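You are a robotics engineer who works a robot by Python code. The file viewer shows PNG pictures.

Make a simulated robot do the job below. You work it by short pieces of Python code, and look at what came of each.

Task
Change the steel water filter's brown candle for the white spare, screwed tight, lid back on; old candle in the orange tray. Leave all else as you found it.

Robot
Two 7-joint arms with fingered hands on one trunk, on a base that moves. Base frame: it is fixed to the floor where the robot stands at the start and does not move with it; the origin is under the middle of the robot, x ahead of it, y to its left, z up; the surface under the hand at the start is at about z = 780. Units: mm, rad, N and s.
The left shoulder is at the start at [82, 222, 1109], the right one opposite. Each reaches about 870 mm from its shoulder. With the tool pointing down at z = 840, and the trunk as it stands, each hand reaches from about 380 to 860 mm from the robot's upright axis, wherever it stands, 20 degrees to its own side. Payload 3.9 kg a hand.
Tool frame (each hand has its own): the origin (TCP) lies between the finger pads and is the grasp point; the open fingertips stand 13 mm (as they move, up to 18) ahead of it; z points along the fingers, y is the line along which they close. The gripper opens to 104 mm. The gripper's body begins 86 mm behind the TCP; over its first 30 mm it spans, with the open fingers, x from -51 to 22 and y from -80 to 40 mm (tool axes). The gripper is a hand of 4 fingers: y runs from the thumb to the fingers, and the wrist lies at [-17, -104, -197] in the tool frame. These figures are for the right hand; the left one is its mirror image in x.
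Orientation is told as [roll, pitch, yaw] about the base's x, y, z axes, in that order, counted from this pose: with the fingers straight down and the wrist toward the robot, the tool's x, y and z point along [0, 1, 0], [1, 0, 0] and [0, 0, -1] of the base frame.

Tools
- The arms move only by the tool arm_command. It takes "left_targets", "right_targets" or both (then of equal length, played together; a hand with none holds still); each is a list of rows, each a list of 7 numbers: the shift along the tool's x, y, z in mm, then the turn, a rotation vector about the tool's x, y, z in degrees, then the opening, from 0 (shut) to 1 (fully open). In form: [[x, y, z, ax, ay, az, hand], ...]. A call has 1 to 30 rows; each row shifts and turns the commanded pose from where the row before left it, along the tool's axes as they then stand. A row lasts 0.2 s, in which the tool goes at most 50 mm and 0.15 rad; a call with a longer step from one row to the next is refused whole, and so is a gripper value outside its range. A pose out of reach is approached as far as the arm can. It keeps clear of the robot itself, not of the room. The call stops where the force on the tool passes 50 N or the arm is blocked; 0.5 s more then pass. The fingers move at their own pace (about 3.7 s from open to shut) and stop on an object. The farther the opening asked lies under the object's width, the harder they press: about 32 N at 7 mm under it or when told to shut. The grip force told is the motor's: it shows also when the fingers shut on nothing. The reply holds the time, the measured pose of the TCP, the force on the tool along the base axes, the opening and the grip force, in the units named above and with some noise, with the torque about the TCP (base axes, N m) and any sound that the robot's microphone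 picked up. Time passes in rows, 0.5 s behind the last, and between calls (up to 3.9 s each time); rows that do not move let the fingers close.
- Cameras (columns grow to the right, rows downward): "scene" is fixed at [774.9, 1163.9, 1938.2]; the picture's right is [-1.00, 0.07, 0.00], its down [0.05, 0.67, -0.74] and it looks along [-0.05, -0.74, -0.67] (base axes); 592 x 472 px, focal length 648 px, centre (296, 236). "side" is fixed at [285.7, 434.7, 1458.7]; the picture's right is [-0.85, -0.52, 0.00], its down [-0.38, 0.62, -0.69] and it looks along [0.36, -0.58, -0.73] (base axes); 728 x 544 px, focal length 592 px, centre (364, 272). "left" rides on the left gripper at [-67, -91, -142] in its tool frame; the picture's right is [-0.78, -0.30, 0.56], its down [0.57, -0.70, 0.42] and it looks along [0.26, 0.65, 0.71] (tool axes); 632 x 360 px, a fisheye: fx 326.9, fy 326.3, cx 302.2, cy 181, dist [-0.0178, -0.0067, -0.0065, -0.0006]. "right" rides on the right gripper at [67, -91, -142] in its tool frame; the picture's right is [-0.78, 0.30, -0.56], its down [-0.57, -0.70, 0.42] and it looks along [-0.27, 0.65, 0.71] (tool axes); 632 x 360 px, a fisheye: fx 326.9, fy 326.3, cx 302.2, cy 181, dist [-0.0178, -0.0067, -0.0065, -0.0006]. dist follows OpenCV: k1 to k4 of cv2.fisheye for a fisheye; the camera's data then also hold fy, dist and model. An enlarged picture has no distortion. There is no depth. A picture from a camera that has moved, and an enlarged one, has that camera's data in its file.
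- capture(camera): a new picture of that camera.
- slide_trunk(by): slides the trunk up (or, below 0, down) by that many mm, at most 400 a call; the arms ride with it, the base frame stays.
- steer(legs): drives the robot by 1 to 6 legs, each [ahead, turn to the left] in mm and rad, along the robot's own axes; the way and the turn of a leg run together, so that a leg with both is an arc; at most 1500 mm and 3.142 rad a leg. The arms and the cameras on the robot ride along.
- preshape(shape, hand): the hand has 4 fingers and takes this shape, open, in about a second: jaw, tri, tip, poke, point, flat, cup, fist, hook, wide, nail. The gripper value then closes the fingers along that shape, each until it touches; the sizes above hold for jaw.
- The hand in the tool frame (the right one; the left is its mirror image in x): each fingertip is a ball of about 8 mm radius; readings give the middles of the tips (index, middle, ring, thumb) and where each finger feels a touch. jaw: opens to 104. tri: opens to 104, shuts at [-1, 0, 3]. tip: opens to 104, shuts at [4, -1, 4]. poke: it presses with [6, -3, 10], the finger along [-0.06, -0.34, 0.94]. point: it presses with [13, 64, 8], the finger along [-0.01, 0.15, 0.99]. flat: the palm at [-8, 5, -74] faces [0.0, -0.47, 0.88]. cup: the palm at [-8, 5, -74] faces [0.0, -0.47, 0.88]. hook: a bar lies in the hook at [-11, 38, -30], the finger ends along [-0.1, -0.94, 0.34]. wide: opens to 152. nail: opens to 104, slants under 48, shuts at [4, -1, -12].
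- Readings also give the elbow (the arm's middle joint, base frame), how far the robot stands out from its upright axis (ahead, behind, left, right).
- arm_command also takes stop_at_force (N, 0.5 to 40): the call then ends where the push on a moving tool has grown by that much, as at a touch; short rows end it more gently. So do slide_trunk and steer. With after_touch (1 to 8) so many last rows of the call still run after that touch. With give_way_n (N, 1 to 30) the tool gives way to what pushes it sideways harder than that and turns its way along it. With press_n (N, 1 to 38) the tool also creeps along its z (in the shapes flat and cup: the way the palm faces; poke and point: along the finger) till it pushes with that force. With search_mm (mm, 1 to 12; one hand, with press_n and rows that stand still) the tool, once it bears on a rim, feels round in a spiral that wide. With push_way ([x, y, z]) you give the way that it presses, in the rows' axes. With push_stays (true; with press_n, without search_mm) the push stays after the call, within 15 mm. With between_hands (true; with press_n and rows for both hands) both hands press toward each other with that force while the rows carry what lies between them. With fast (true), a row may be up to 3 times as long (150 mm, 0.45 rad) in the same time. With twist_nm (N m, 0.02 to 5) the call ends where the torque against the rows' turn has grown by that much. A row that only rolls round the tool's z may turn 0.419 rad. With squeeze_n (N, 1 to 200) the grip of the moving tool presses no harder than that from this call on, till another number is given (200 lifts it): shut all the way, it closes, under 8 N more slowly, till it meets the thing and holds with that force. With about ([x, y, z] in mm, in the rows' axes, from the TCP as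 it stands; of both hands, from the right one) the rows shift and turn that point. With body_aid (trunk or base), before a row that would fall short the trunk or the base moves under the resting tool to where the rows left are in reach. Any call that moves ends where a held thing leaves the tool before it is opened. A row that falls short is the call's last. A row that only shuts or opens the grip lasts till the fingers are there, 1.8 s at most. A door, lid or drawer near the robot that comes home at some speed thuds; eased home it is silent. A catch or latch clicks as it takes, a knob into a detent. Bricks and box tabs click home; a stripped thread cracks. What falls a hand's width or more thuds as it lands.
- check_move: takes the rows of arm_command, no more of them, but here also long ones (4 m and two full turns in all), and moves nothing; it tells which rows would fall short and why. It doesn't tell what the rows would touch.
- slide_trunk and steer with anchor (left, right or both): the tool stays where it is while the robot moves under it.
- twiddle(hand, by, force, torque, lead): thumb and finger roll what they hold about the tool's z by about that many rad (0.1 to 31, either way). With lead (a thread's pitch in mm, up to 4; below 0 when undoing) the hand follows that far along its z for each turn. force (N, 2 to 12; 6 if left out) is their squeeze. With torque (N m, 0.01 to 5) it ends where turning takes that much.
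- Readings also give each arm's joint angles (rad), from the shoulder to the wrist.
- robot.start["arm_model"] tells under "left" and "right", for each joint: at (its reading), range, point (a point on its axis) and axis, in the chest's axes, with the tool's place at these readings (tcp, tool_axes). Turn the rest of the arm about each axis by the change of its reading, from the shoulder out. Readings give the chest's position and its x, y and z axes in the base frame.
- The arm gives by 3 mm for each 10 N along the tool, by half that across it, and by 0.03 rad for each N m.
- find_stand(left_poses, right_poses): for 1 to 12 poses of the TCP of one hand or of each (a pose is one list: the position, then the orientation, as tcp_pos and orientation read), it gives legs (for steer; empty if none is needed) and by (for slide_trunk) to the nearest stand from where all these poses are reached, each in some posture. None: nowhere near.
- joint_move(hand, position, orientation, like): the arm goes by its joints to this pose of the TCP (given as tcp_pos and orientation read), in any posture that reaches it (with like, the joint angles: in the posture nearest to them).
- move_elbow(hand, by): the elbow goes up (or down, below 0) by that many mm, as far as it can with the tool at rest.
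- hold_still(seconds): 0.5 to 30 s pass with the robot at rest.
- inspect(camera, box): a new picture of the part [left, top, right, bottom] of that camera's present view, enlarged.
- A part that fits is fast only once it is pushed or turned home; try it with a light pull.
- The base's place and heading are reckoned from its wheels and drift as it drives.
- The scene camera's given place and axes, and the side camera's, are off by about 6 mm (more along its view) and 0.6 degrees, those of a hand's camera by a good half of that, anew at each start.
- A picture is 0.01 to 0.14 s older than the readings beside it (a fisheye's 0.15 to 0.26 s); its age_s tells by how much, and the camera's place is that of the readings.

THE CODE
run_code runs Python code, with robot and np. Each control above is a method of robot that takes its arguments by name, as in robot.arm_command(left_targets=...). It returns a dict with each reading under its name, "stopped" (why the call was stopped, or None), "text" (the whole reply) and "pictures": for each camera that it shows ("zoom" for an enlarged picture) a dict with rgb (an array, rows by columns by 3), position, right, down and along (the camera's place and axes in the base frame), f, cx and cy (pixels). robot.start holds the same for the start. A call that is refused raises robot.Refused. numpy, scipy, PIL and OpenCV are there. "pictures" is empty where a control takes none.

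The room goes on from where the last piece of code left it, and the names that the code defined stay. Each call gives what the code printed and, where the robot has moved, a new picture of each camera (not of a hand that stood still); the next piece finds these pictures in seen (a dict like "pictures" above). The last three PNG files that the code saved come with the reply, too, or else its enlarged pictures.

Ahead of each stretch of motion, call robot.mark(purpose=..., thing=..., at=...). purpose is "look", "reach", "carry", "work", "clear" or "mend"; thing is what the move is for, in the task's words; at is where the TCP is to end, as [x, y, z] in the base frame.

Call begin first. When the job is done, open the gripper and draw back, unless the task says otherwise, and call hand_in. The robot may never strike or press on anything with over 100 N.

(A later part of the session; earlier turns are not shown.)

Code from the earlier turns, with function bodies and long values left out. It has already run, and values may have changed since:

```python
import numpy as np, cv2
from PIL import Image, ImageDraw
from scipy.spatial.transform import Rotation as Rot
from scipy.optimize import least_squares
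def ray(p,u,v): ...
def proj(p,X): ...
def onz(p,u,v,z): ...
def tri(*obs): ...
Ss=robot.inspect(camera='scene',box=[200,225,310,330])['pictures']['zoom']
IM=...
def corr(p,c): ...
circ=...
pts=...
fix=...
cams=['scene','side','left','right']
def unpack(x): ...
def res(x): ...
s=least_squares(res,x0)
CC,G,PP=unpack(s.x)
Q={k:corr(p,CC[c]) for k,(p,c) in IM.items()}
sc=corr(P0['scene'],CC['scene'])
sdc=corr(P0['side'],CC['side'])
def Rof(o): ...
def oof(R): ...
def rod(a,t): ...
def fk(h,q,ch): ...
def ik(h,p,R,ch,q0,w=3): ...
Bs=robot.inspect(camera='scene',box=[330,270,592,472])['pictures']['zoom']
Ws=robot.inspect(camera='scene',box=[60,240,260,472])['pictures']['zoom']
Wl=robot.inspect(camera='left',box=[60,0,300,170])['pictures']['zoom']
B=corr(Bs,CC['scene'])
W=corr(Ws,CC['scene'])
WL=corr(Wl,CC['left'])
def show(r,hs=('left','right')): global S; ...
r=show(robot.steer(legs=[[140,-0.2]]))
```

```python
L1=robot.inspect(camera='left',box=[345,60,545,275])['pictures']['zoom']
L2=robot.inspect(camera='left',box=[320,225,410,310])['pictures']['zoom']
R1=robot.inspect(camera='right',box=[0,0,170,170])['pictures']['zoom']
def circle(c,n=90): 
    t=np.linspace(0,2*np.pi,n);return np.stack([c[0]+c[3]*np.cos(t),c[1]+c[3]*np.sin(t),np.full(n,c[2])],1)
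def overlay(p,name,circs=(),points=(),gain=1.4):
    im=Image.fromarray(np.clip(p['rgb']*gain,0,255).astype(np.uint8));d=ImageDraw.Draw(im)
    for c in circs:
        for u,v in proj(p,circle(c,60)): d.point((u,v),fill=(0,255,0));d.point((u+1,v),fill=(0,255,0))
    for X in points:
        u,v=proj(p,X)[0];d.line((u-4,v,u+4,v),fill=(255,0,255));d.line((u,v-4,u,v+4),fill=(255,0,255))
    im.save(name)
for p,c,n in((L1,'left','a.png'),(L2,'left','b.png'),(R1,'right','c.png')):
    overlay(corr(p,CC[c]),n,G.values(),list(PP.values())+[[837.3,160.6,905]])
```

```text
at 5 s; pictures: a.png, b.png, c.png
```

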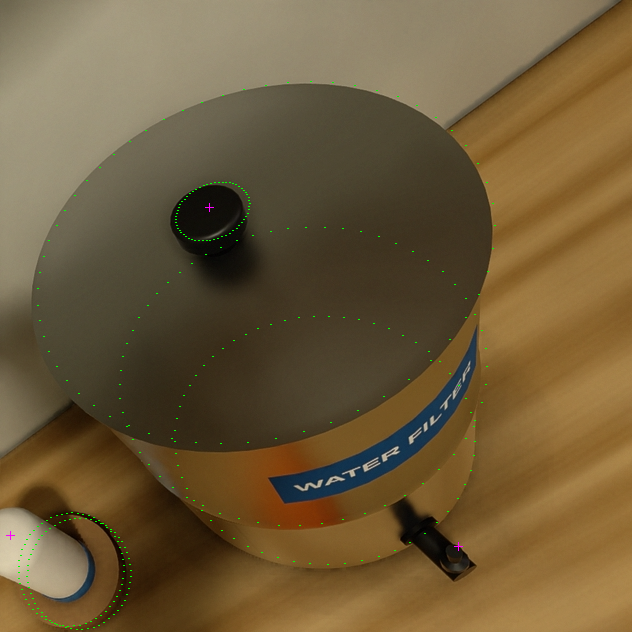

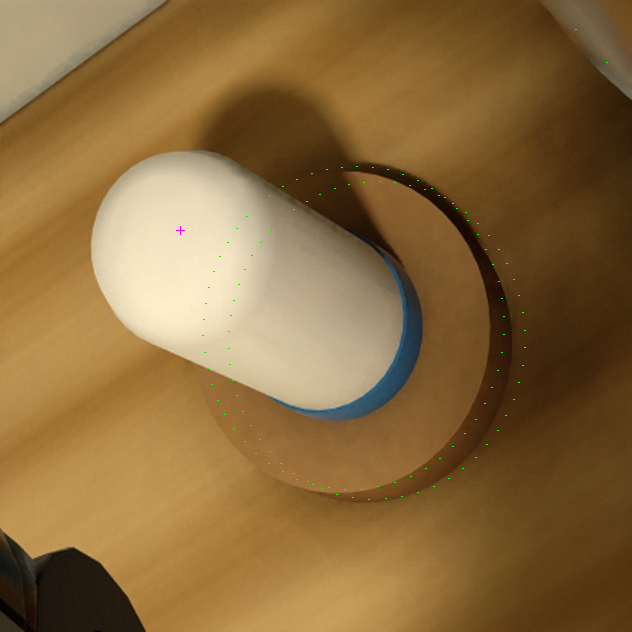

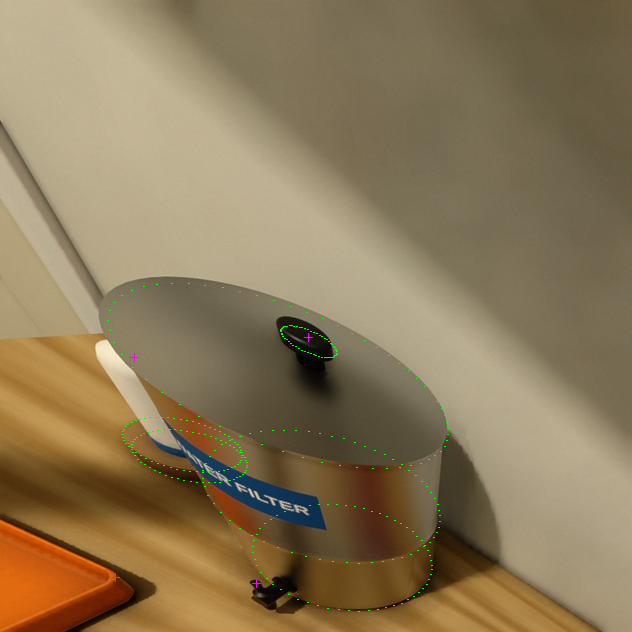

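```python
IM={k:(v[0],v[1],0) for k,v in IM.items()}
IM.update(L1=(L1,'left',1),L2=(L2,'left',1),R1=(R1,'right',1))
circ['lid']['L1']=[(31,305),(305,83),(493,228),(220,452),(72,400),(447,130),(478,305),(120,433)]
circ['lid']['R1']=[(170,277),(99,307),(447,432),(375,466)]
circ['bot']['L1']=[(330,569)];circ['bot']['R1']=[(365,611)]
circ['seam']['L1']=[(295,529)];circ['seam']['R1']=[(370,563)]
circ['stand']['L2']=[(345,171),(490,330),(340,492),(203,380)]
circ['standb']['L2']=[(512,345),(370,502)]
circ['knob']['L1']=[(170,219),(214,184),(245,208)]
pts['tap']['L1']=(453,552)
def corr2(p,c,dr=None):
    q=dict(p);A=np.array([p['right'],p['down'],p['along']]).T
    pos=np.array(p['position'])+A@c[:3];A=A@Rot.from_rotvec(np.radians(c[3:6])).as_matrix()
    if dr is not None:
        D=rod([0,0,1],np.radians(dr[2]));pos=D@pos+[dr[0],dr[1],0];A=D@A
    q['position']=pos;q['right'],q['down'],q['along']=A.T
    return q
def cres(q,u,v,c):
    cx,cy,cz,rr=c;X=onz(q,u,v,cz);e=X[:2]-[cx,cy];n=np.linalg.norm(e);_,dd=ray(q,u,v)
    t=np.array([-e[1],e[0],0])/n;m=np.cross(t,dd);m/=np.linalg.norm(m)
    return (n-rr)*abs(m[:2]@e/n)
def res2(x):
    dr=x[-3:];C,G,P=unpack(x[:-3]);o=[]
    Q={k:corr2(p,C[c],dr if e==0 else None) for k,(p,c,e) in IM.items()}
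    for g,d in circ.items():
        for k,L in d.items():
            for u,v in L:o.append(cres(Q[k],u,v,G[g])/.8)
    for g,d in pts.items():
        for k,(u,v) in d.items():
            oo,dd=ray(Q[k],u,v);o+=list(np.cross(P[g]-oo,dd)/1.5)
    for g,(X,d) in fix.items():
        X=rod([0,0,1],np.radians(dr[2]))@X+[dr[0],dr[1],0]
        for k,(u,v) in d.items():
            oo,dd=ray(Q[k],u,v);o+=list(np.cross(np.array(X)-oo,dd)/2)
    for c in cams:
        s=1 if c in('scene','side') else .45
        o+=list(C[c][:3]/(5*s))+list(C[c][3:]/(.45*s))
    o.append((x[28]-780)/4);o+=[dr[0]/3,dr[1]/3,dr[2]/.4]
    return np.array(o)
x1=np.r_[np.zeros(24),s.x[24:],0,0,0]
s2=least_squares(res2,x1);CC2,G,PP=unpack(s2.x[:-3]);DR=s2.x[-3:]
print(s2.cost,len(s2.fun),CC2,DR);print({k:np.round(v,1) for k,v in G.items()});print(PP)
def cam(p,c): return corr2(p,CC2[c],DR if c in('scene','side') else None)

def pose(h): return np.array(S[h+'_tcp_pos'],float),Rof(S[h+'_orientation'])
def Rd(r,p,y): return Rof(np.radians([r,p,y]))
from scipy.interpolate import PchipInterpolator
def path(h,wps,n=None,v=36,w=7,start=None,op0=None):
    # wps: [(pos,R,opening)], smooth curve with eased ends
    p0,Rs=start if start is not None else pose(h)
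    Ps=[p0]+[np.array(x[0],float) for x in wps];RR=[Rs]+[x[1] for x in wps]
    ops=[wps[0][2] if op0 is None else op0]+[x[2] for x in wps]
    d=[0]+[max(np.linalg.norm(Ps[i+1]-Ps[i])/v,np.degrees(Rot.from_matrix(RR[i].T@RR[i+1]).magnitude())/w,1e-3) for i in range(len(wps))]
    T=np.cumsum(d);Rm=RR[len(RR)//2]
    fp=PchipInterpolator(T,np.array(Ps));fr=PchipInterpolator(T,np.array([Rot.from_matrix(Rm.T@R).as_rotvec() for R in RR]))
    if n is None:n=int(np.ceil(T[-1]))+2
    sp=np.minimum(1,np.minimum(np.arange(1,n+1),np.arange(n,0,-1))/3.);ss=np.cumsum(sp)/sp.sum()*T[-1]
    rows=[];p,R=p0,Rs
    for t in ss:
        pn=fp(t);Rn=Rm@Rot.from_rotvec(fr(t)).as_matrix()
        rows.append([float(x) for x in np.r_[R.T@(pn-p),np.degrees(Rot.from_matrix(R.T@Rn).as_rotvec()),np.interp(t,T,ops)]]);p,R=pn,Rn
    return rows
K=np.array(G['lid'][:2])
rows=path('right',[([K[0]-20,K[1]-35,1125],Rd(0,0,22),.62),([K[0],K[1],1104],Rd(0,0,25),.62)])
print(len(rows),robot.check_move(right_targets=rows)['text'])
```

```text
28.152120938944062 179 {'scene': array([-1.79,  2.71, -4.93, -0.29,  0.14, -0.36]), 'side': array([-1.16,  1.65,  0.69, -0.16, -0.05,  0.45]), 'left': array([ 0.24, -2.3 , -1.22, -0.06, -0.03, -0.06]), 'right': array([-1.12, -0.04,  1.69,  0.01, -0.06,  0.07])} [-0.21  4.28 -0.11]
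{'lid': array([ 799.5,  -44. , 1042.7,  103.3]), 'bot': array([799.5, -44. , 783.6,  97.8]), 'seam': array([799.5, -44. , 903.4, 101.9]), 'stand': array([838.6, 162.1, 800.3,  45.1]), 'standb': array([838.6, 162.1, 783.6,  45.1]), 'knob': array([ 799.5,  -44. , 1075.7,   16.3])}
{'tap': array([673.51, -33.16, 850.62]), 'knobtop': array([ 799.49,  -43.96, 1078.73]), 'trayA': array([640.15,  62.32, 816.59]), 'trayB': array([519.1 ,  78.51, 818.29]), 'trayC': array([664.48, 240.8 , 816.17]), 'trayD': array([543.04, 256.36, 815.84])}
14 every row is in reach
right fingertips at the last pose, as now bent (base frame): [[848.0, -8.0, 1100.0], [858.0, -29.0, 1099.0], [869.0, -50.0, 1103.0], [745.0, -69.0, 1102.0]]
at 5 s; pictures: scene, side
```

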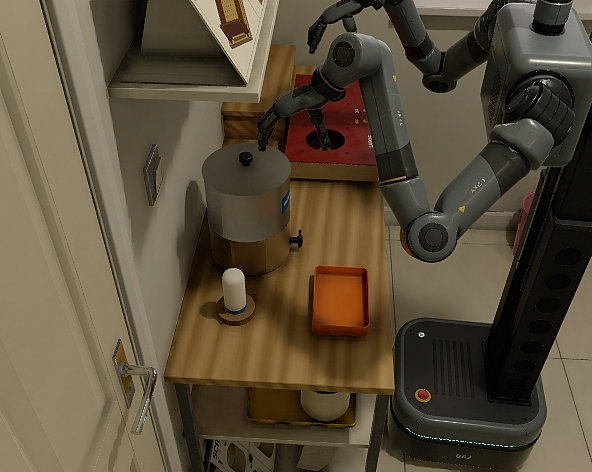

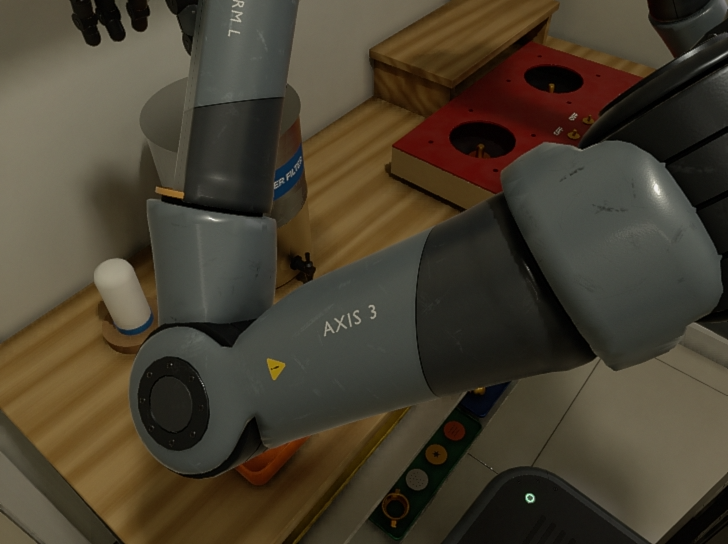

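```python
robot.mark(purpose='reach',thing="water filter's lid",at=[799.5,-44,1072])
r=show(robot.preshape(shape='tri',hand='right'),['right']);print(r['right_fingertips'])
rows=path('right',[([K[0]-20,K[1]-35,1125],Rd(0,0,22),.55),([K[0],K[1],1100],Rd(0,0,25),.55)])
r=show(robot.arm_command(right_targets=rows),['right']);print(r['right_fingertips'])
R2=robot.inspect(camera='right',box=[170,120,370,330])['pictures']['zoom']
S2=robot.inspect(camera='scene',box=[195,100,305,195])['pictures']['zoom']
def tips(h):
    p,R=pose(h);return [p+R@np.array(t) for t in S[h+'_fingertips']]
overlay(cam(R2,'right'),'a.png',[G['knob'],G['lid']],tips('right'))
overlay(cam(S2,'scene'),'b.png',[G['knob'],G['lid']],tips('right'))
```

```text
t 5.7 stopped None
right [561.9, -375.6, 1165.3] [  0.1  -0.1 -11. ] F [-0.3, 0.0, -0.6] T [0.01, 0.01, -0.01] w 103.7 g 0.0 q [0.337, 0.532, 0.049, 2.403, 0.527, -2.009, 0.457]
[[11.3, 59.8, 3.1], [-11.4, 60.5, 4.0], [-30.3, -7.2, -48.7], [0.0, -60.0, 0.2]]
t 9.1 stopped None
right [798.8, -44.3, 1099.4] [ 0.   0.1 24.9] F [0.9, 0.0, 0.6] T [0.03, 0.01, 0.01] w 57.1 g 0.0 q [1.07, 0.23, -0.747, 1.393, 0.686, -1.332, 0.415]
   right joints allow a turn about the tool's z of [1.222, -1.047]
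[[10.6, 35.7, 3.9], [-10.6, 36.9, 4.4], [-29.9, -7.1, -53.5], [-0.1, -37.4, 2.7]]
at 9 s; pictures: scene, right, side, a.png, b.png
```

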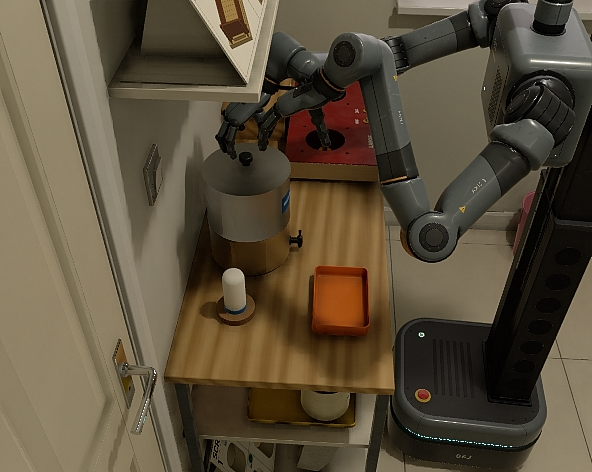

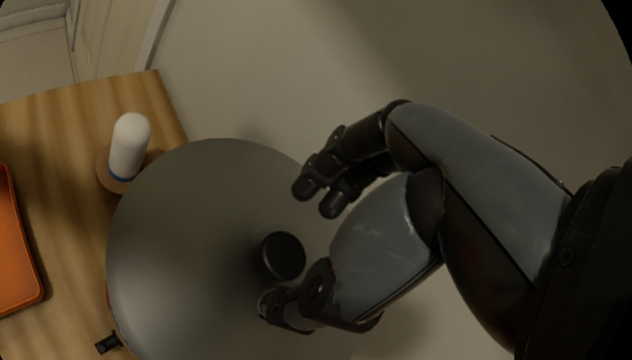

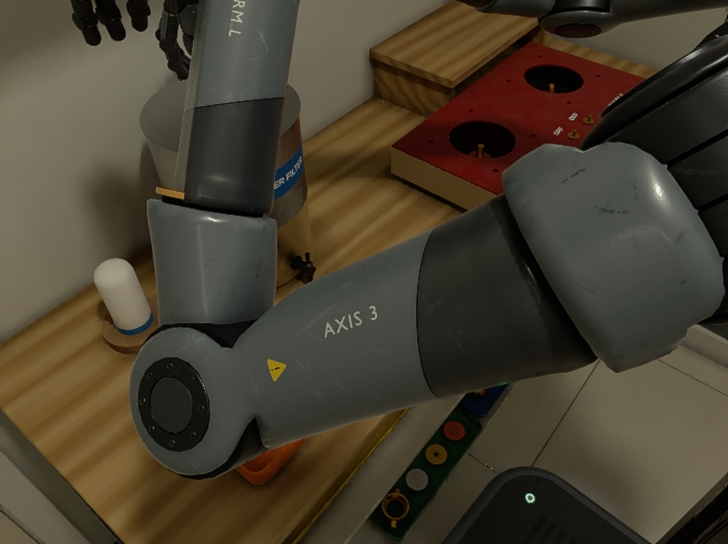

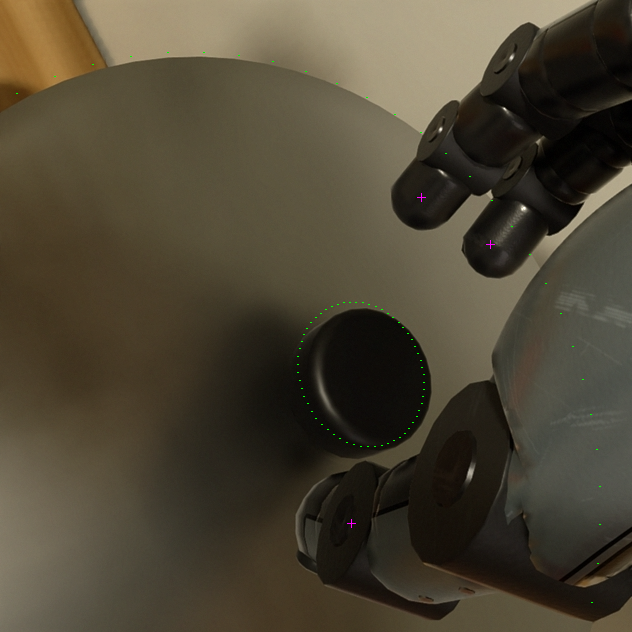

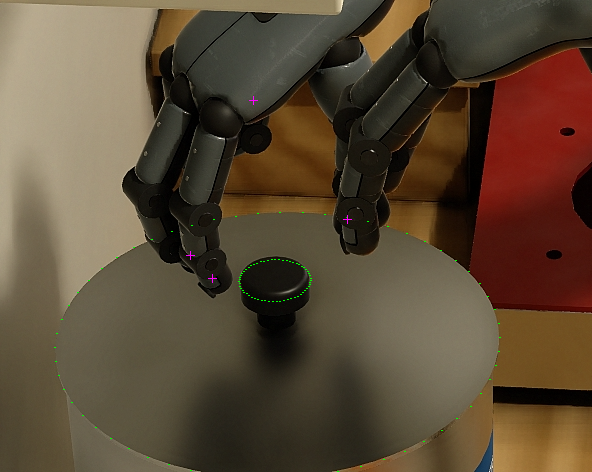

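```python
K=np.array([800,-44.8])
rows=path('right',[([K[0],K[1],1072.5],Rd(0,0,25),.47)],n=4)
rows+=[[0,0,0,0,0,0,0.0]]*2
r=show(robot.arm_command(right_targets=rows,squeeze_n=20),['right']);print(r['right_fingertips'])
R2=robot.inspect(camera='right',box=[200,140,380,330])['pictures']['zoom']
S2=robot.inspect(camera='scene',box=[195,110,305,195])['pictures']['zoom']
```

```text
t 12.3 stopped None
right [801.3, -44.6, 1072.3] [ 0.   0.1 24.9] F [0.4, 0.0, 0.2] T [0.01, -0.01, 0.01] w 22.8 g 18.8 q [1.031, 0.223, -0.77, 1.375, 0.661, -1.283, 0.408]
   left_mean force [-0.1, -0.04, 0.04]
   right_mean force [0.06, 0.43, -0.11]
   right_touch [[6.1, 14.9, 5.0], [-9.1, 13.8, 4.1], None, [0.0, -15.0, 2.7]]
   right joints allow a turn about the tool's z of [1.222, -1.047]
[[7.7, 19.6, 4.3], [-11.1, 18.9, 4.0], [-29.9, -6.5, -61.3], [-0.2, -20.1, 2.5]]
at 12 s; pictures: scene, right, side, 031_zoom.png, 032_zoom.png
```

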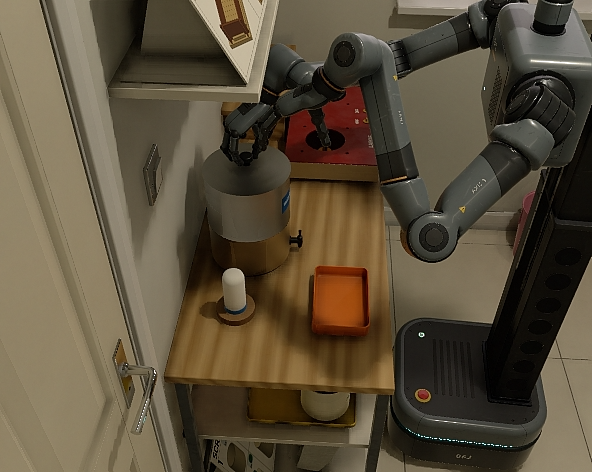

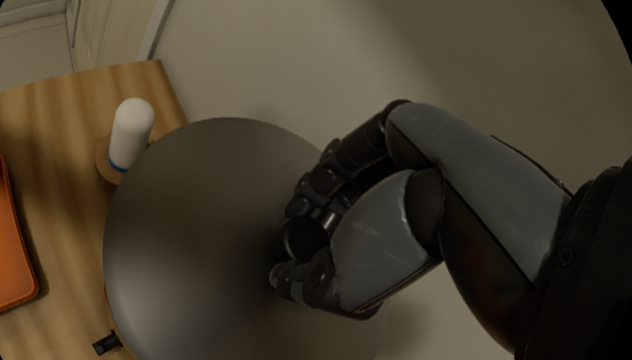

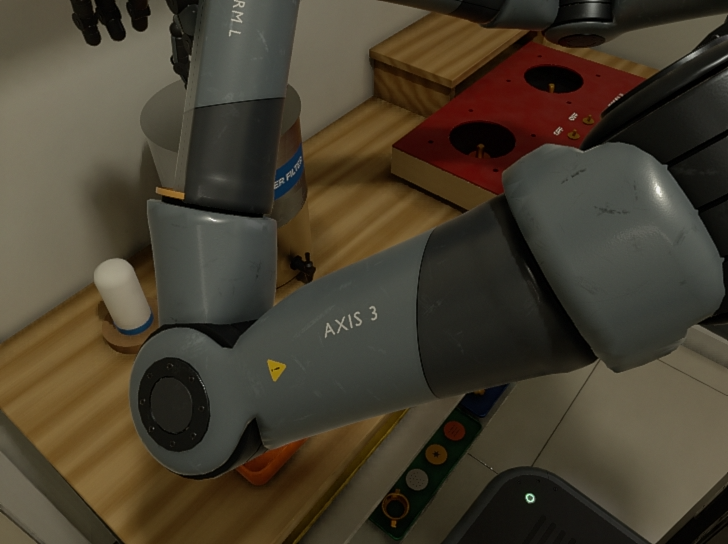

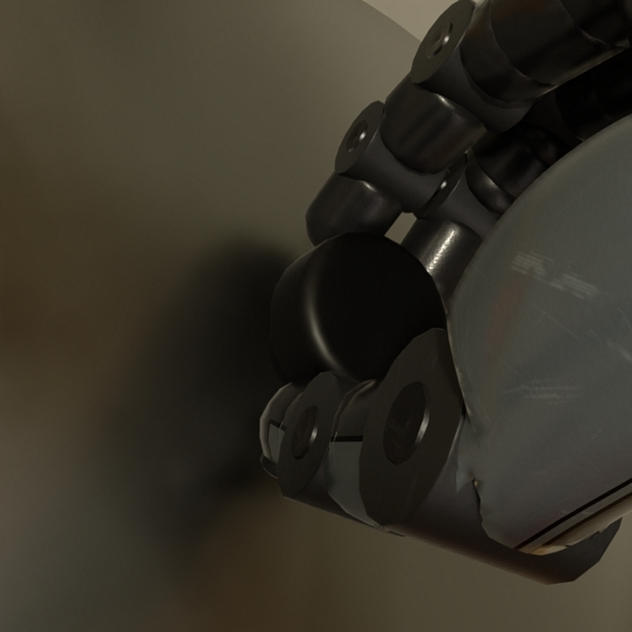

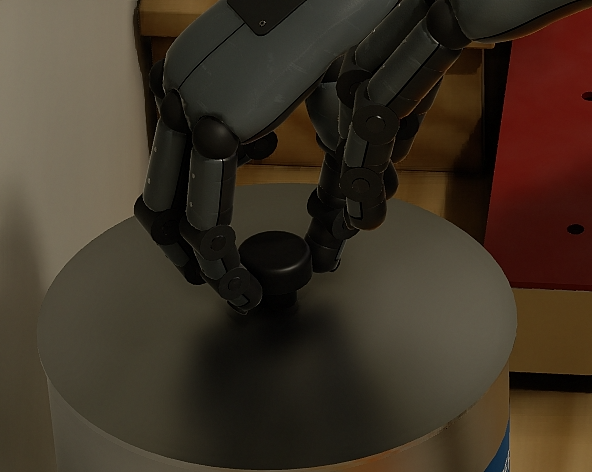

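```python
LID_POSE=pose('right');REF_R=seen['right'];REF_S2=S2;REF_R2=R2
robot.mark(purpose='carry',thing="water filter's lid",at=[600,-300,1080])
rows=[[0,0,-d,0,0,0,0] for d in(3,6,10,14,12)]
r=show(robot.arm_command(right_targets=rows),['right']);print(r['right_fingertips'])
S2=robot.inspect(camera='scene',box=[180,100,320,280])['pictures']['zoom']
L3=robot.inspect(camera='left',box=[335,20,565,275])['pictures']['zoom']
```

```text
t 13.7 stopped None
right [798.4, -41.5, 1117.5] [ 0.   0.1 24.9] F [-0.3, 0.4, -2.6] T [-0.02, 0.01, 0.02] w 20.4 g 20.0 q [1.096, 0.227, -0.724, 1.393, 0.698, -1.363, 0.412]
   right_touch [[6.0, 15.4, 4.8], [-9.2, 14.3, 4.1], None, [0.0, -14.9, 3.0]]
   right joints allow a turn about the tool's z of [1.047, -1.047]
[[7.7, 19.6, 4.3], [-11.1, 18.9, 4.0], [-30.5, -4.8, -64.0], [0.5, -20.3, 2.7]]
at 14 s; pictures: scene, right, side, 035_zoom.png, 036_zoom.png
```

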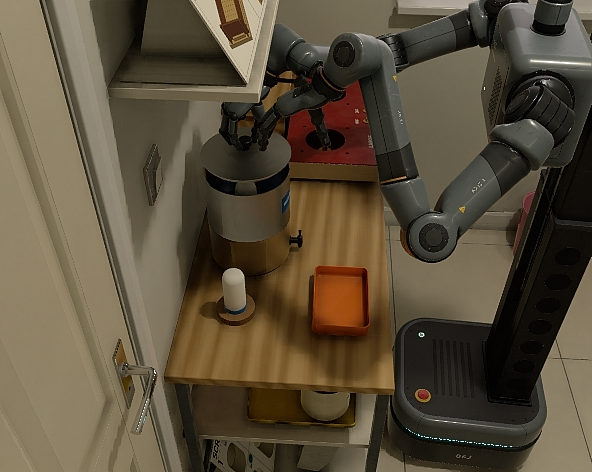

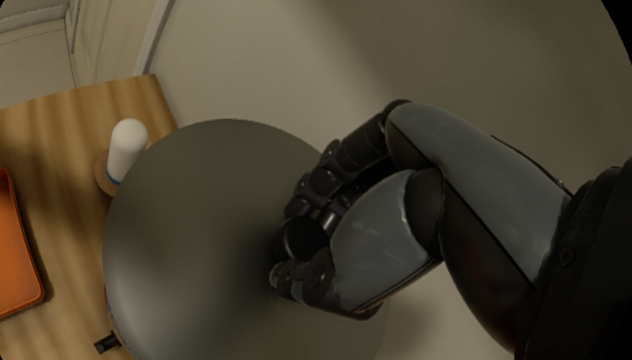

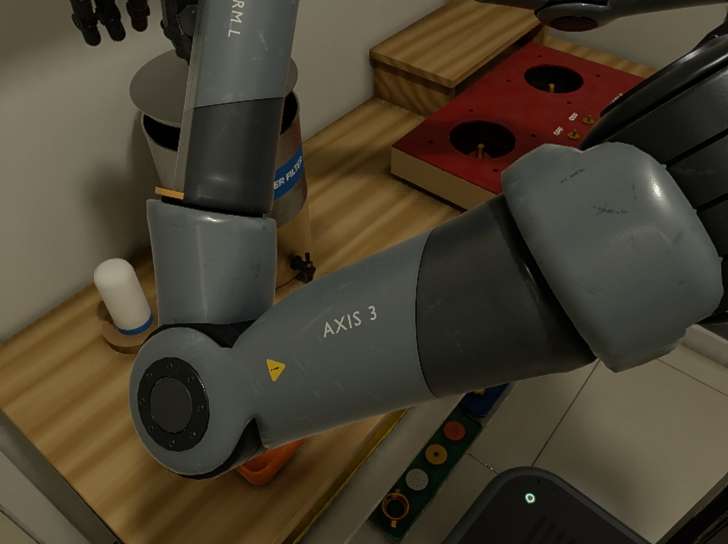

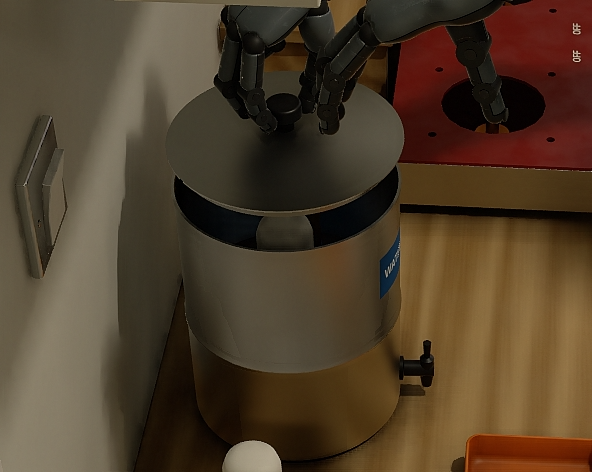

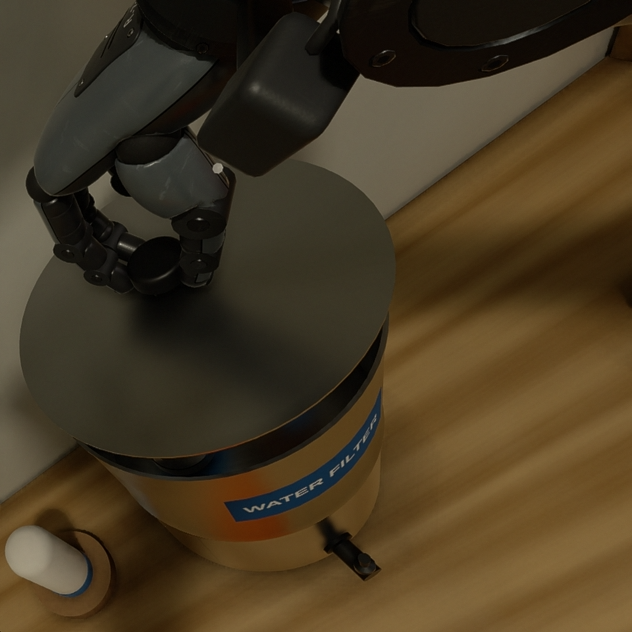

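```python
rows=path('right',[([700,-200,1120],Rd(0,0,14),0),([620,-330,1090],Rd(0,0,0),0)])
r=show(robot.arm_command(right_targets=rows));print(r['right_fingertips'],r['chest position'],r['robot x, y, heading'])
S3=robot.inspect(camera='scene',box=[195,130,300,215])['pictures']['zoom']
L3=robot.inspect(camera='left',box=[345,60,545,275])['pictures']['zoom']
D3=robot.inspect(camera='side',box=[130,50,310,185])['pictures']['zoom']
```

```text
t 16.5 stopped None
left [698.6, 102.5, 1214.6] [  0.    0.1 -10.9] F [0.5, 0.7, -0.6] T [0.01, -0.04, 0.0] w 103.7 g 0.1 q [0.613, 0.684, -0.133, 2.271, 0.682, -2.007, 0.702]
right [623.2, -331.6, 1089.0] [ 0.1 -0.2  0.2] F [-0.7, -0.7, -2.6] T [0.02, -0.01, 0.01] w 20.4 g 19.6 q [0.302, 0.789, -0.243, 2.255, 0.656, -1.553, 0.545]
   right_touch [[5.9, 15.7, 5.4], [-8.8, 14.6, 4.4], None, [0.6, -15.1, 3.5]]
   right joints allow a turn about the tool's z of [0.873, -3.84]
[[7.7, 19.6, 4.3], [-10.9, 17.5, 3.9], [-30.5, -4.8, -64.0], [1.6, -21.2, 2.4]] [137.5, -13.6, 1296.1] [136.5, -12.4, -0.192]
at 17 s; pictures: scene, right, side, 039_zoom.png, 040_zoom.png, 041_zoom.png
```

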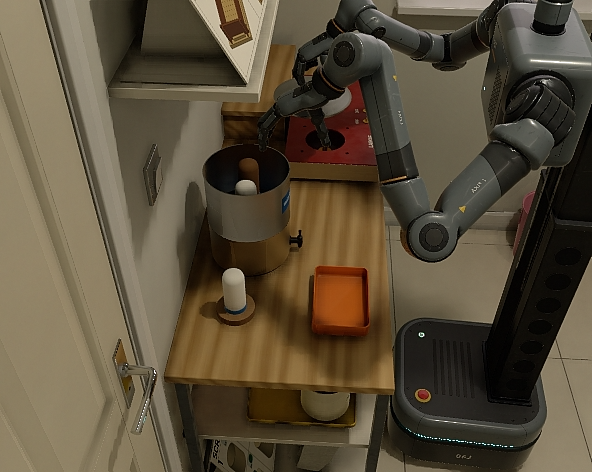

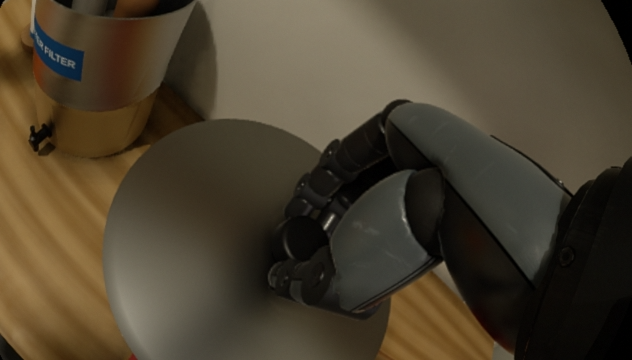

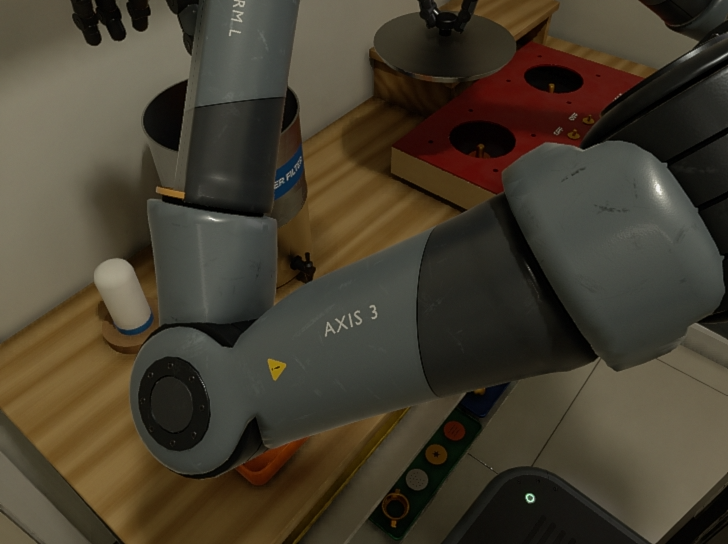

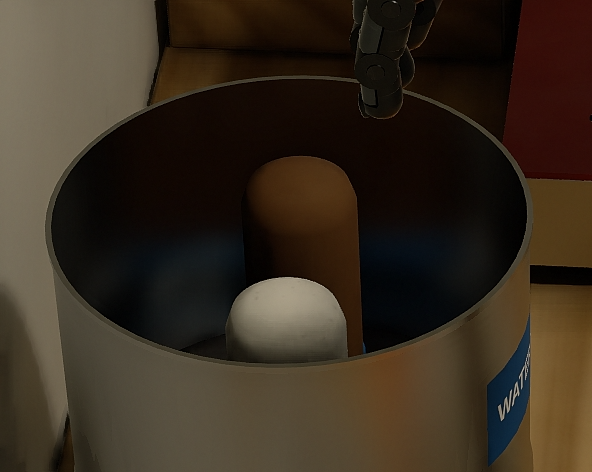

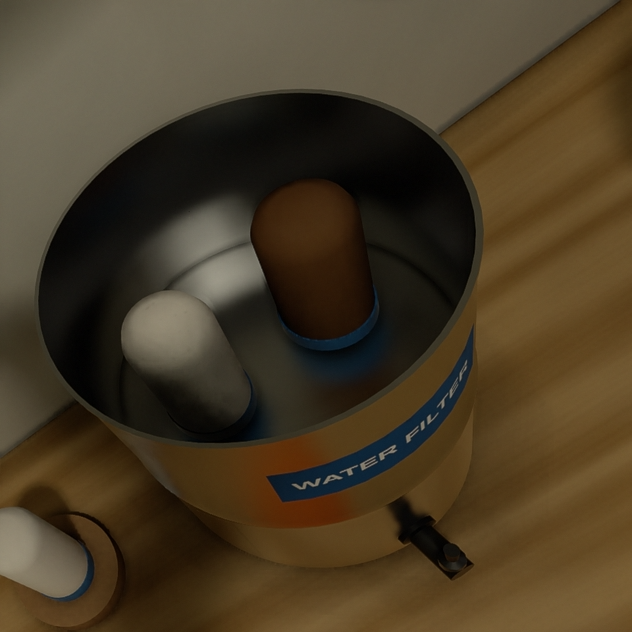

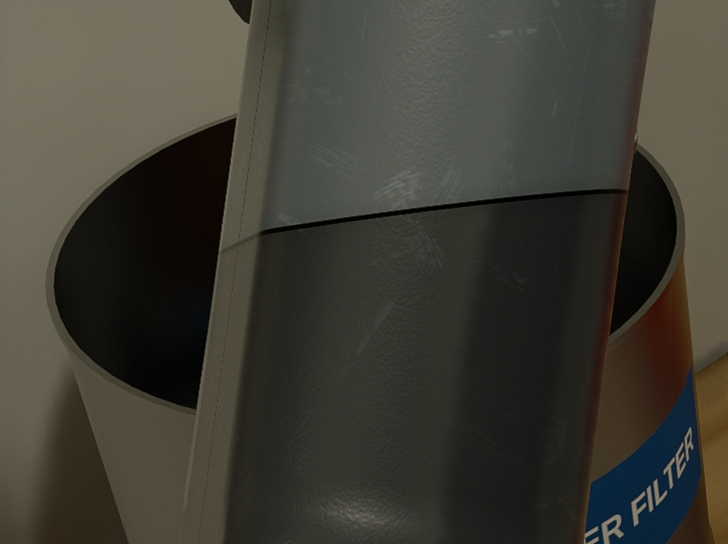

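```python
qS,qL,qD=cam(S3,'scene'),cam(L3,'left'),cam(D3,'side')
def fitcirc(obs,x0,fixed={}):
    def f(x):
        return [cres(q,u,v,x) for q,L in obs for u,v in L]+[10*(x[i]-v) for i,v in fixed.items()]
    s=least_squares(f,x0);return s.x,np.round(s.fun,1)
def axd(q,u,v,c):
    o,d=ray(q,u,v);n=np.array([-d[1],d[0]]);n/=np.linalg.norm(n);return abs((np.array(c[:2])-o[:2])@n)
def fitcyl(obs,x0):
    s=least_squares(lambda x:[axd(q,u,v,x)-x[2] for q,L in obs for u,v in L],x0);return s.x,np.round(s.fun,1)
RIM,e=fitcirc([(qS,[(45,228),(300,75),(533,210),(285,366)]),(qL,[(35,300),(305,89),(483,232),(220,448)]),(qD,[(46,280),(685,225),(195,413),(237,114)])],[800,-44,1040,101]);print('rim',RIM,e)
BR,e=fitcyl([(qS,[(243,215),(246,280),(357,200),(362,345)]),(qL,[(253,248),(280,320),(360,215),(375,292)])],[795,-88,25]);print('brown',BR,e)
WH,e=fitcyl([(qS,[(226,328),(346,325)]),(qL,[(128,360),(170,418),(212,312),(248,378)])],[805,0,25]);print('white',WH,e)
print('collar',fitcirc([(qL,[(325,350),(379,308),(290,337),(360,338)])],[*BR[:2],915,26.5],{0:BR[0],1:BR[1]}))
def candle(c,top,rr=25.2,fil=17):
    return [(c[0],c[1],top-fil+fil*np.sin(a),rr-fil+fil*np.cos(a)) for a in np.radians([0,25,50,75])]
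overlay(qS,'a.png',candle(BR,1022)+candle(WH,1022)+[RIM],gain=2)
overlay(qL,'b.png',candle(BR,1022)+candle(WH,1022)+[RIM],gain=2)
overlay(cam(Ss,'scene'),'c.png',candle(G['stand'],907))
```

```text
rim [ 799.81  -44.8  1041.5   101.14] [-0.2 -0.1  0.6  0.  -0.2  0.5 -0.1 -0.5  0.6 -0.3  0.1 -0.5]
brown [795.8  -86.84  24.85] [-0.5  0.1 -0.  -0.4 -0.2  0.5 -0.   0.4]
white [802.79  -1.94  24.85] [-0.1 -0.2 -0.8  1.  -0.1  0.3]
collar (array([795.8 , -86.84, 925.44,  25.77]), array([ 0.3,  0.3, -0.4, -0.2, -0. , -0. ]))
at 17 s; pictures: a.png, b.png, c.png
```

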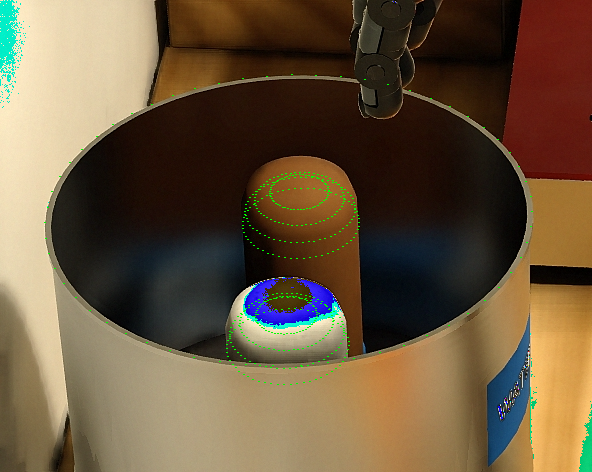

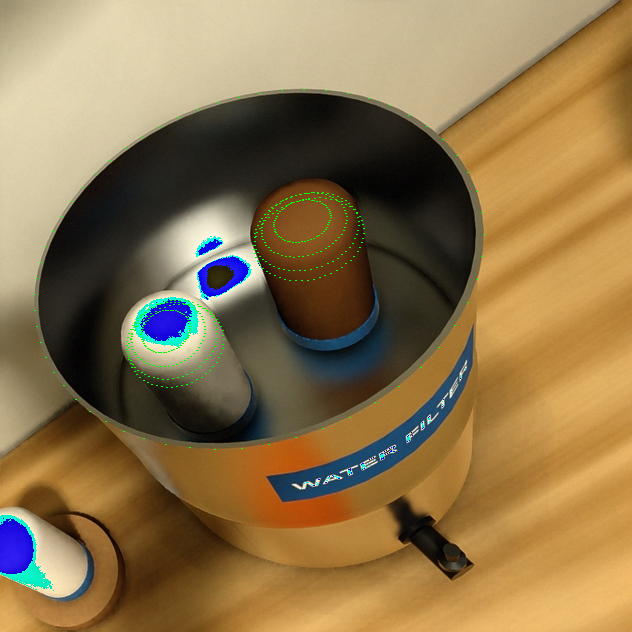

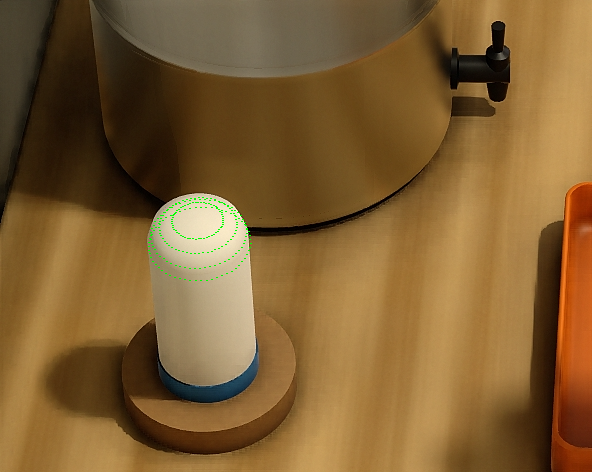

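```python
def overlay(p,name,circs=(),points=(),gain=1.4):
    im=Image.fromarray(np.clip(p['rgb'].astype(float)*gain,0,255).astype(np.uint8));d=ImageDraw.Draw(im)
    for c in circs:
        for u,v in proj(p,circle(c,60)): d.point((u,v),fill=(0,255,0));d.point((u+1,v),fill=(0,255,0))
    for X in points:
        u,v=proj(p,X)[0];d.line((u-4,v,u+4,v),fill=(255,0,255));d.line((u,v-4,u,v+4),fill=(255,0,255))
    im.save(name)
C=np.array([796,-87.])
REF_S3=S3
robot.mark(purpose='reach',thing="brown candle",at=[796,-87,1008])
r=show(robot.preshape(shape='tri',hand='left'),['left'])
rows=path('left',[([C[0]-8,C[1]+15,1105],Rd(0,0,-22),.6),([C[0],C[1],1058],Rd(0,0,-24),.6)],n=12)
r=show(robot.arm_command(left_targets=rows));print(r['left_fingertips'])
L4=robot.inspect(camera='left',box=[240,110,500,360])['pictures']['zoom']
S4=robot.inspect(camera='scene',box=[195,110,305,205])['pictures']['zoom']
D4=robot.inspect(camera='side',box=[130,20,330,185])['pictures']['zoom']
for p,c,n in((L4,'left','a.png'),(S4,'scene','b.png'),(D4,'side','c.png')): overlay(cam(p,c),n,candle(BR,1032)+[RIM],tips('left'),1.8)
```

```text
t 17.4 stopped None
left [698.6, 102.7, 1214.6] [  0.    0.1 -10.9] F [0.8, -0.2, -0.8] T [0.0, -0.03, 0.05] w 103.8 g 0.0 q [0.613, 0.686, -0.133, 2.271, 0.682, -2.007, 0.702]
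   right_touch [[6.3, 15.5, 5.5], [-8.9, 14.4, 4.0], None, [0.0, -14.8, 4.4]]
t 21.0 stopped None
left [793.2, -85.9, 1058.2] [  0.2  -0.1 -23.9] F [0.0, -0.5, 0.2] T [-0.01, -0.02, 0.05] w 64.0 g 0.0 q [0.829, 0.525, -0.731, 1.676, 0.541, -1.384, 0.726]
right [623.8, -331.7, 1089.5] [ 0.1 -0.2  0.2] F [0.7, -0.1, -2.5] T [-0.03, -0.03, 0.03] w 20.4 g 19.8 q [0.307, 0.789, -0.243, 2.253, 0.658, -1.559, 0.543]
   right_touch [[5.5, 15.1, 5.5], [-8.6, 13.9, 4.5], None, [-0.3, -15.6, 2.7]]
   left joints allow a turn about the tool's z of [1.745, -1.222]
[[-10.2, 39.2, 3.6], [10.6, 38.4, 3.4], [30.1, -7.8, -54.3], [0.0, -39.6, 3.0]]
at 21 s; pictures: scene, left, side, a.png, b.png, c.png
```

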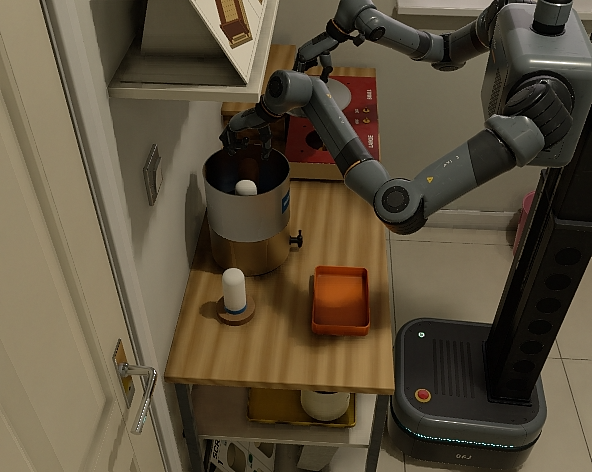

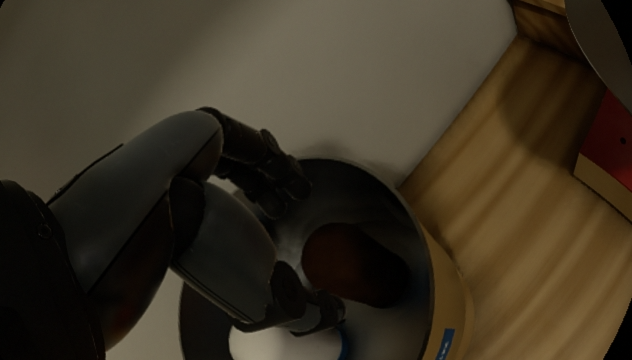

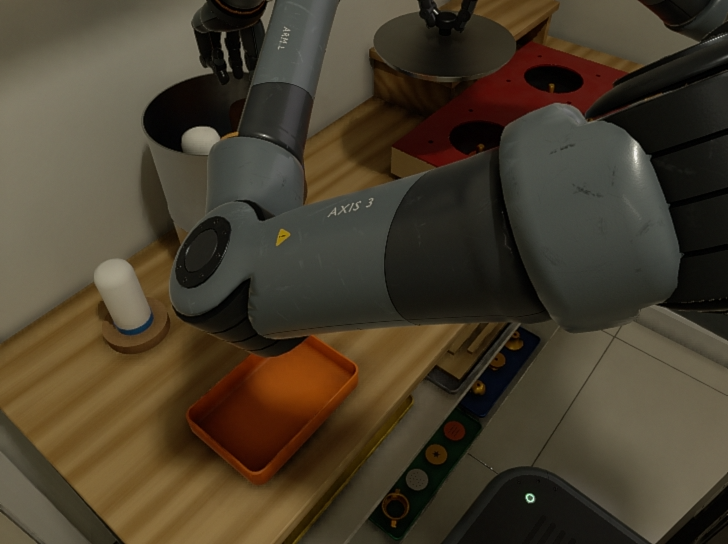

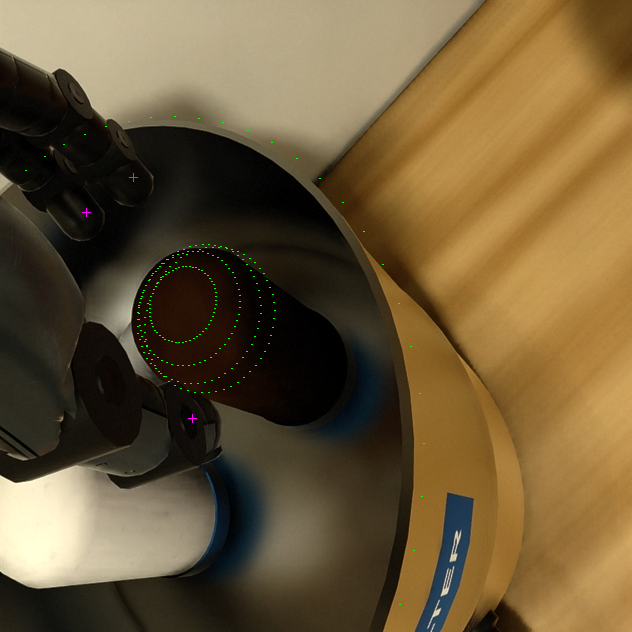

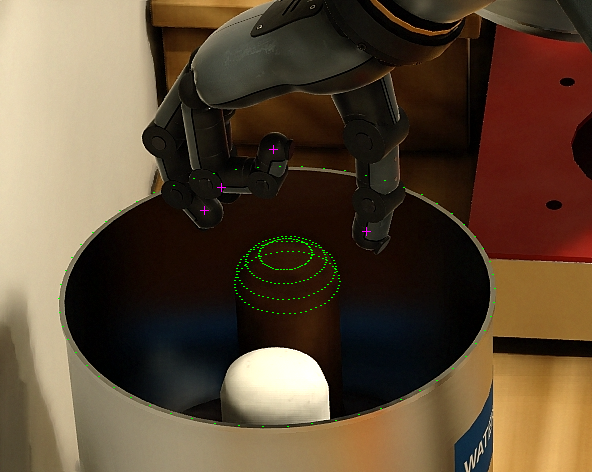

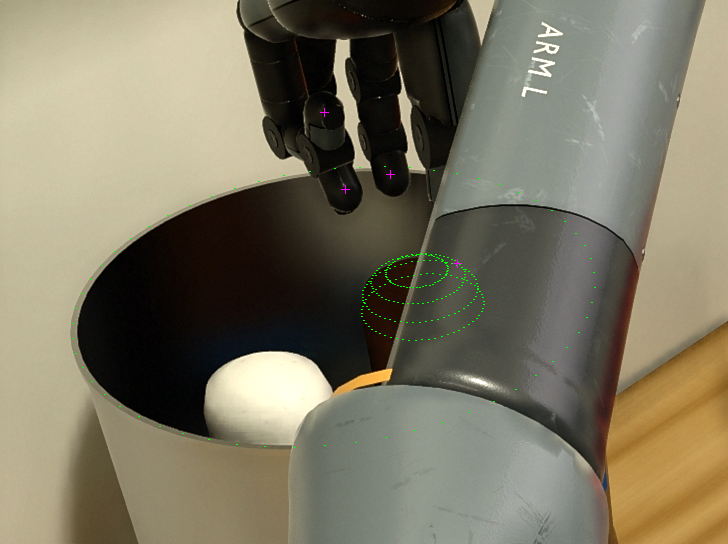

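```python
rows=path('left',[([C[0],C[1],1040],Rd(0,0,-24),.6),([C[0],C[1],1009],Rd(0,0,-24),.6)],n=6)
print(robot.check_move(left_targets=rows+[[0,0,0,0,0,-8,.6]]*13)['text'])
r=show(robot.arm_command(left_targets=rows,stop_at_force=6),['left'])
if r['stopped'] is None:
    r=show(robot.arm_command(left_targets=[[0,0,0,0,0,0,0]]*3,squeeze_n=22),['left']);print(r['left_fingertips'])
def look3(extra=()):
    global L4,S4,D4
    L4=robot.inspect(camera='left',box=[220,100,480,360])['pictures']['zoom']
    S4=robot.inspect(camera='scene',box=[185,120,315,280])['pictures']['zoom']
    D4=robot.inspect(camera='side',box=[130,20,330,185])['pictures']['zoom']
    for p,c,n in((L4,'left','a.png'),(S4,'scene','b.png'),(D4,'side','c.png')): overlay(cam(p,c),n,[RIM]+list(extra),[PP['tap']],2)
look3()
```

```text
every row is in reach
left fingertips at the last pose, as now bent (base frame): [[813.0, -51.0, 1005.0], [793.0, -47.0, 1005.0], [766.0, -89.0, 1063.0], [790.0, -127.0, 1007.0]]
t 23.4 stopped None
left [796.1, -87.7, 1010.0] [ -0.2   0.1 -24.1] F [-0.2, 1.1, 0.5] T [0.0, 0.03, 0.02] w 64.0 g 0.0 q [0.777, 0.501, -0.773, 1.609, 0.492, -1.281, 0.721]
   right_touch [[6.4, 15.5, 5.6], [-8.7, 14.0, 3.4], None, [-0.3, -14.4, 3.6]]
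   left joints allow a turn about the tool's z of [1.745, -1.92]
t 25.4 stopped None
left [796.1, -87.8, 1008.6] [ -0.2   0.1 -24.1] F [1.1, -0.6, 0.5] T [-0.02, -0.02, 0.07] w 40.4 g 22.1 q [0.777, 0.501, -0.773, 1.609, 0.489, -1.281, 0.724]
   left_mean force [0.96, -0.43, 0.29]
   left_touch [[-8.0, 23.6, 4.0], [8.6, 25.4, 4.3], None, [1.0, -23.6, 2.8]]
   right_mean force [-0.22, 0.04, -2.45]
   right_touch [[5.5, 14.5, 4.9], [-8.5, 14.2, 4.2], None, [-0.1, -15.3, 3.1]]
   left joints allow a turn about the tool's z of [1.745, -1.92]
[[-8.5, 28.9, 4.8], [10.8, 29.1, 4.5], [30.6, -7.0, -60.5], [0.1, -28.8, 3.7]]
at 25 s; pictures: scene, left, side, a.png, b.png, c.png
```

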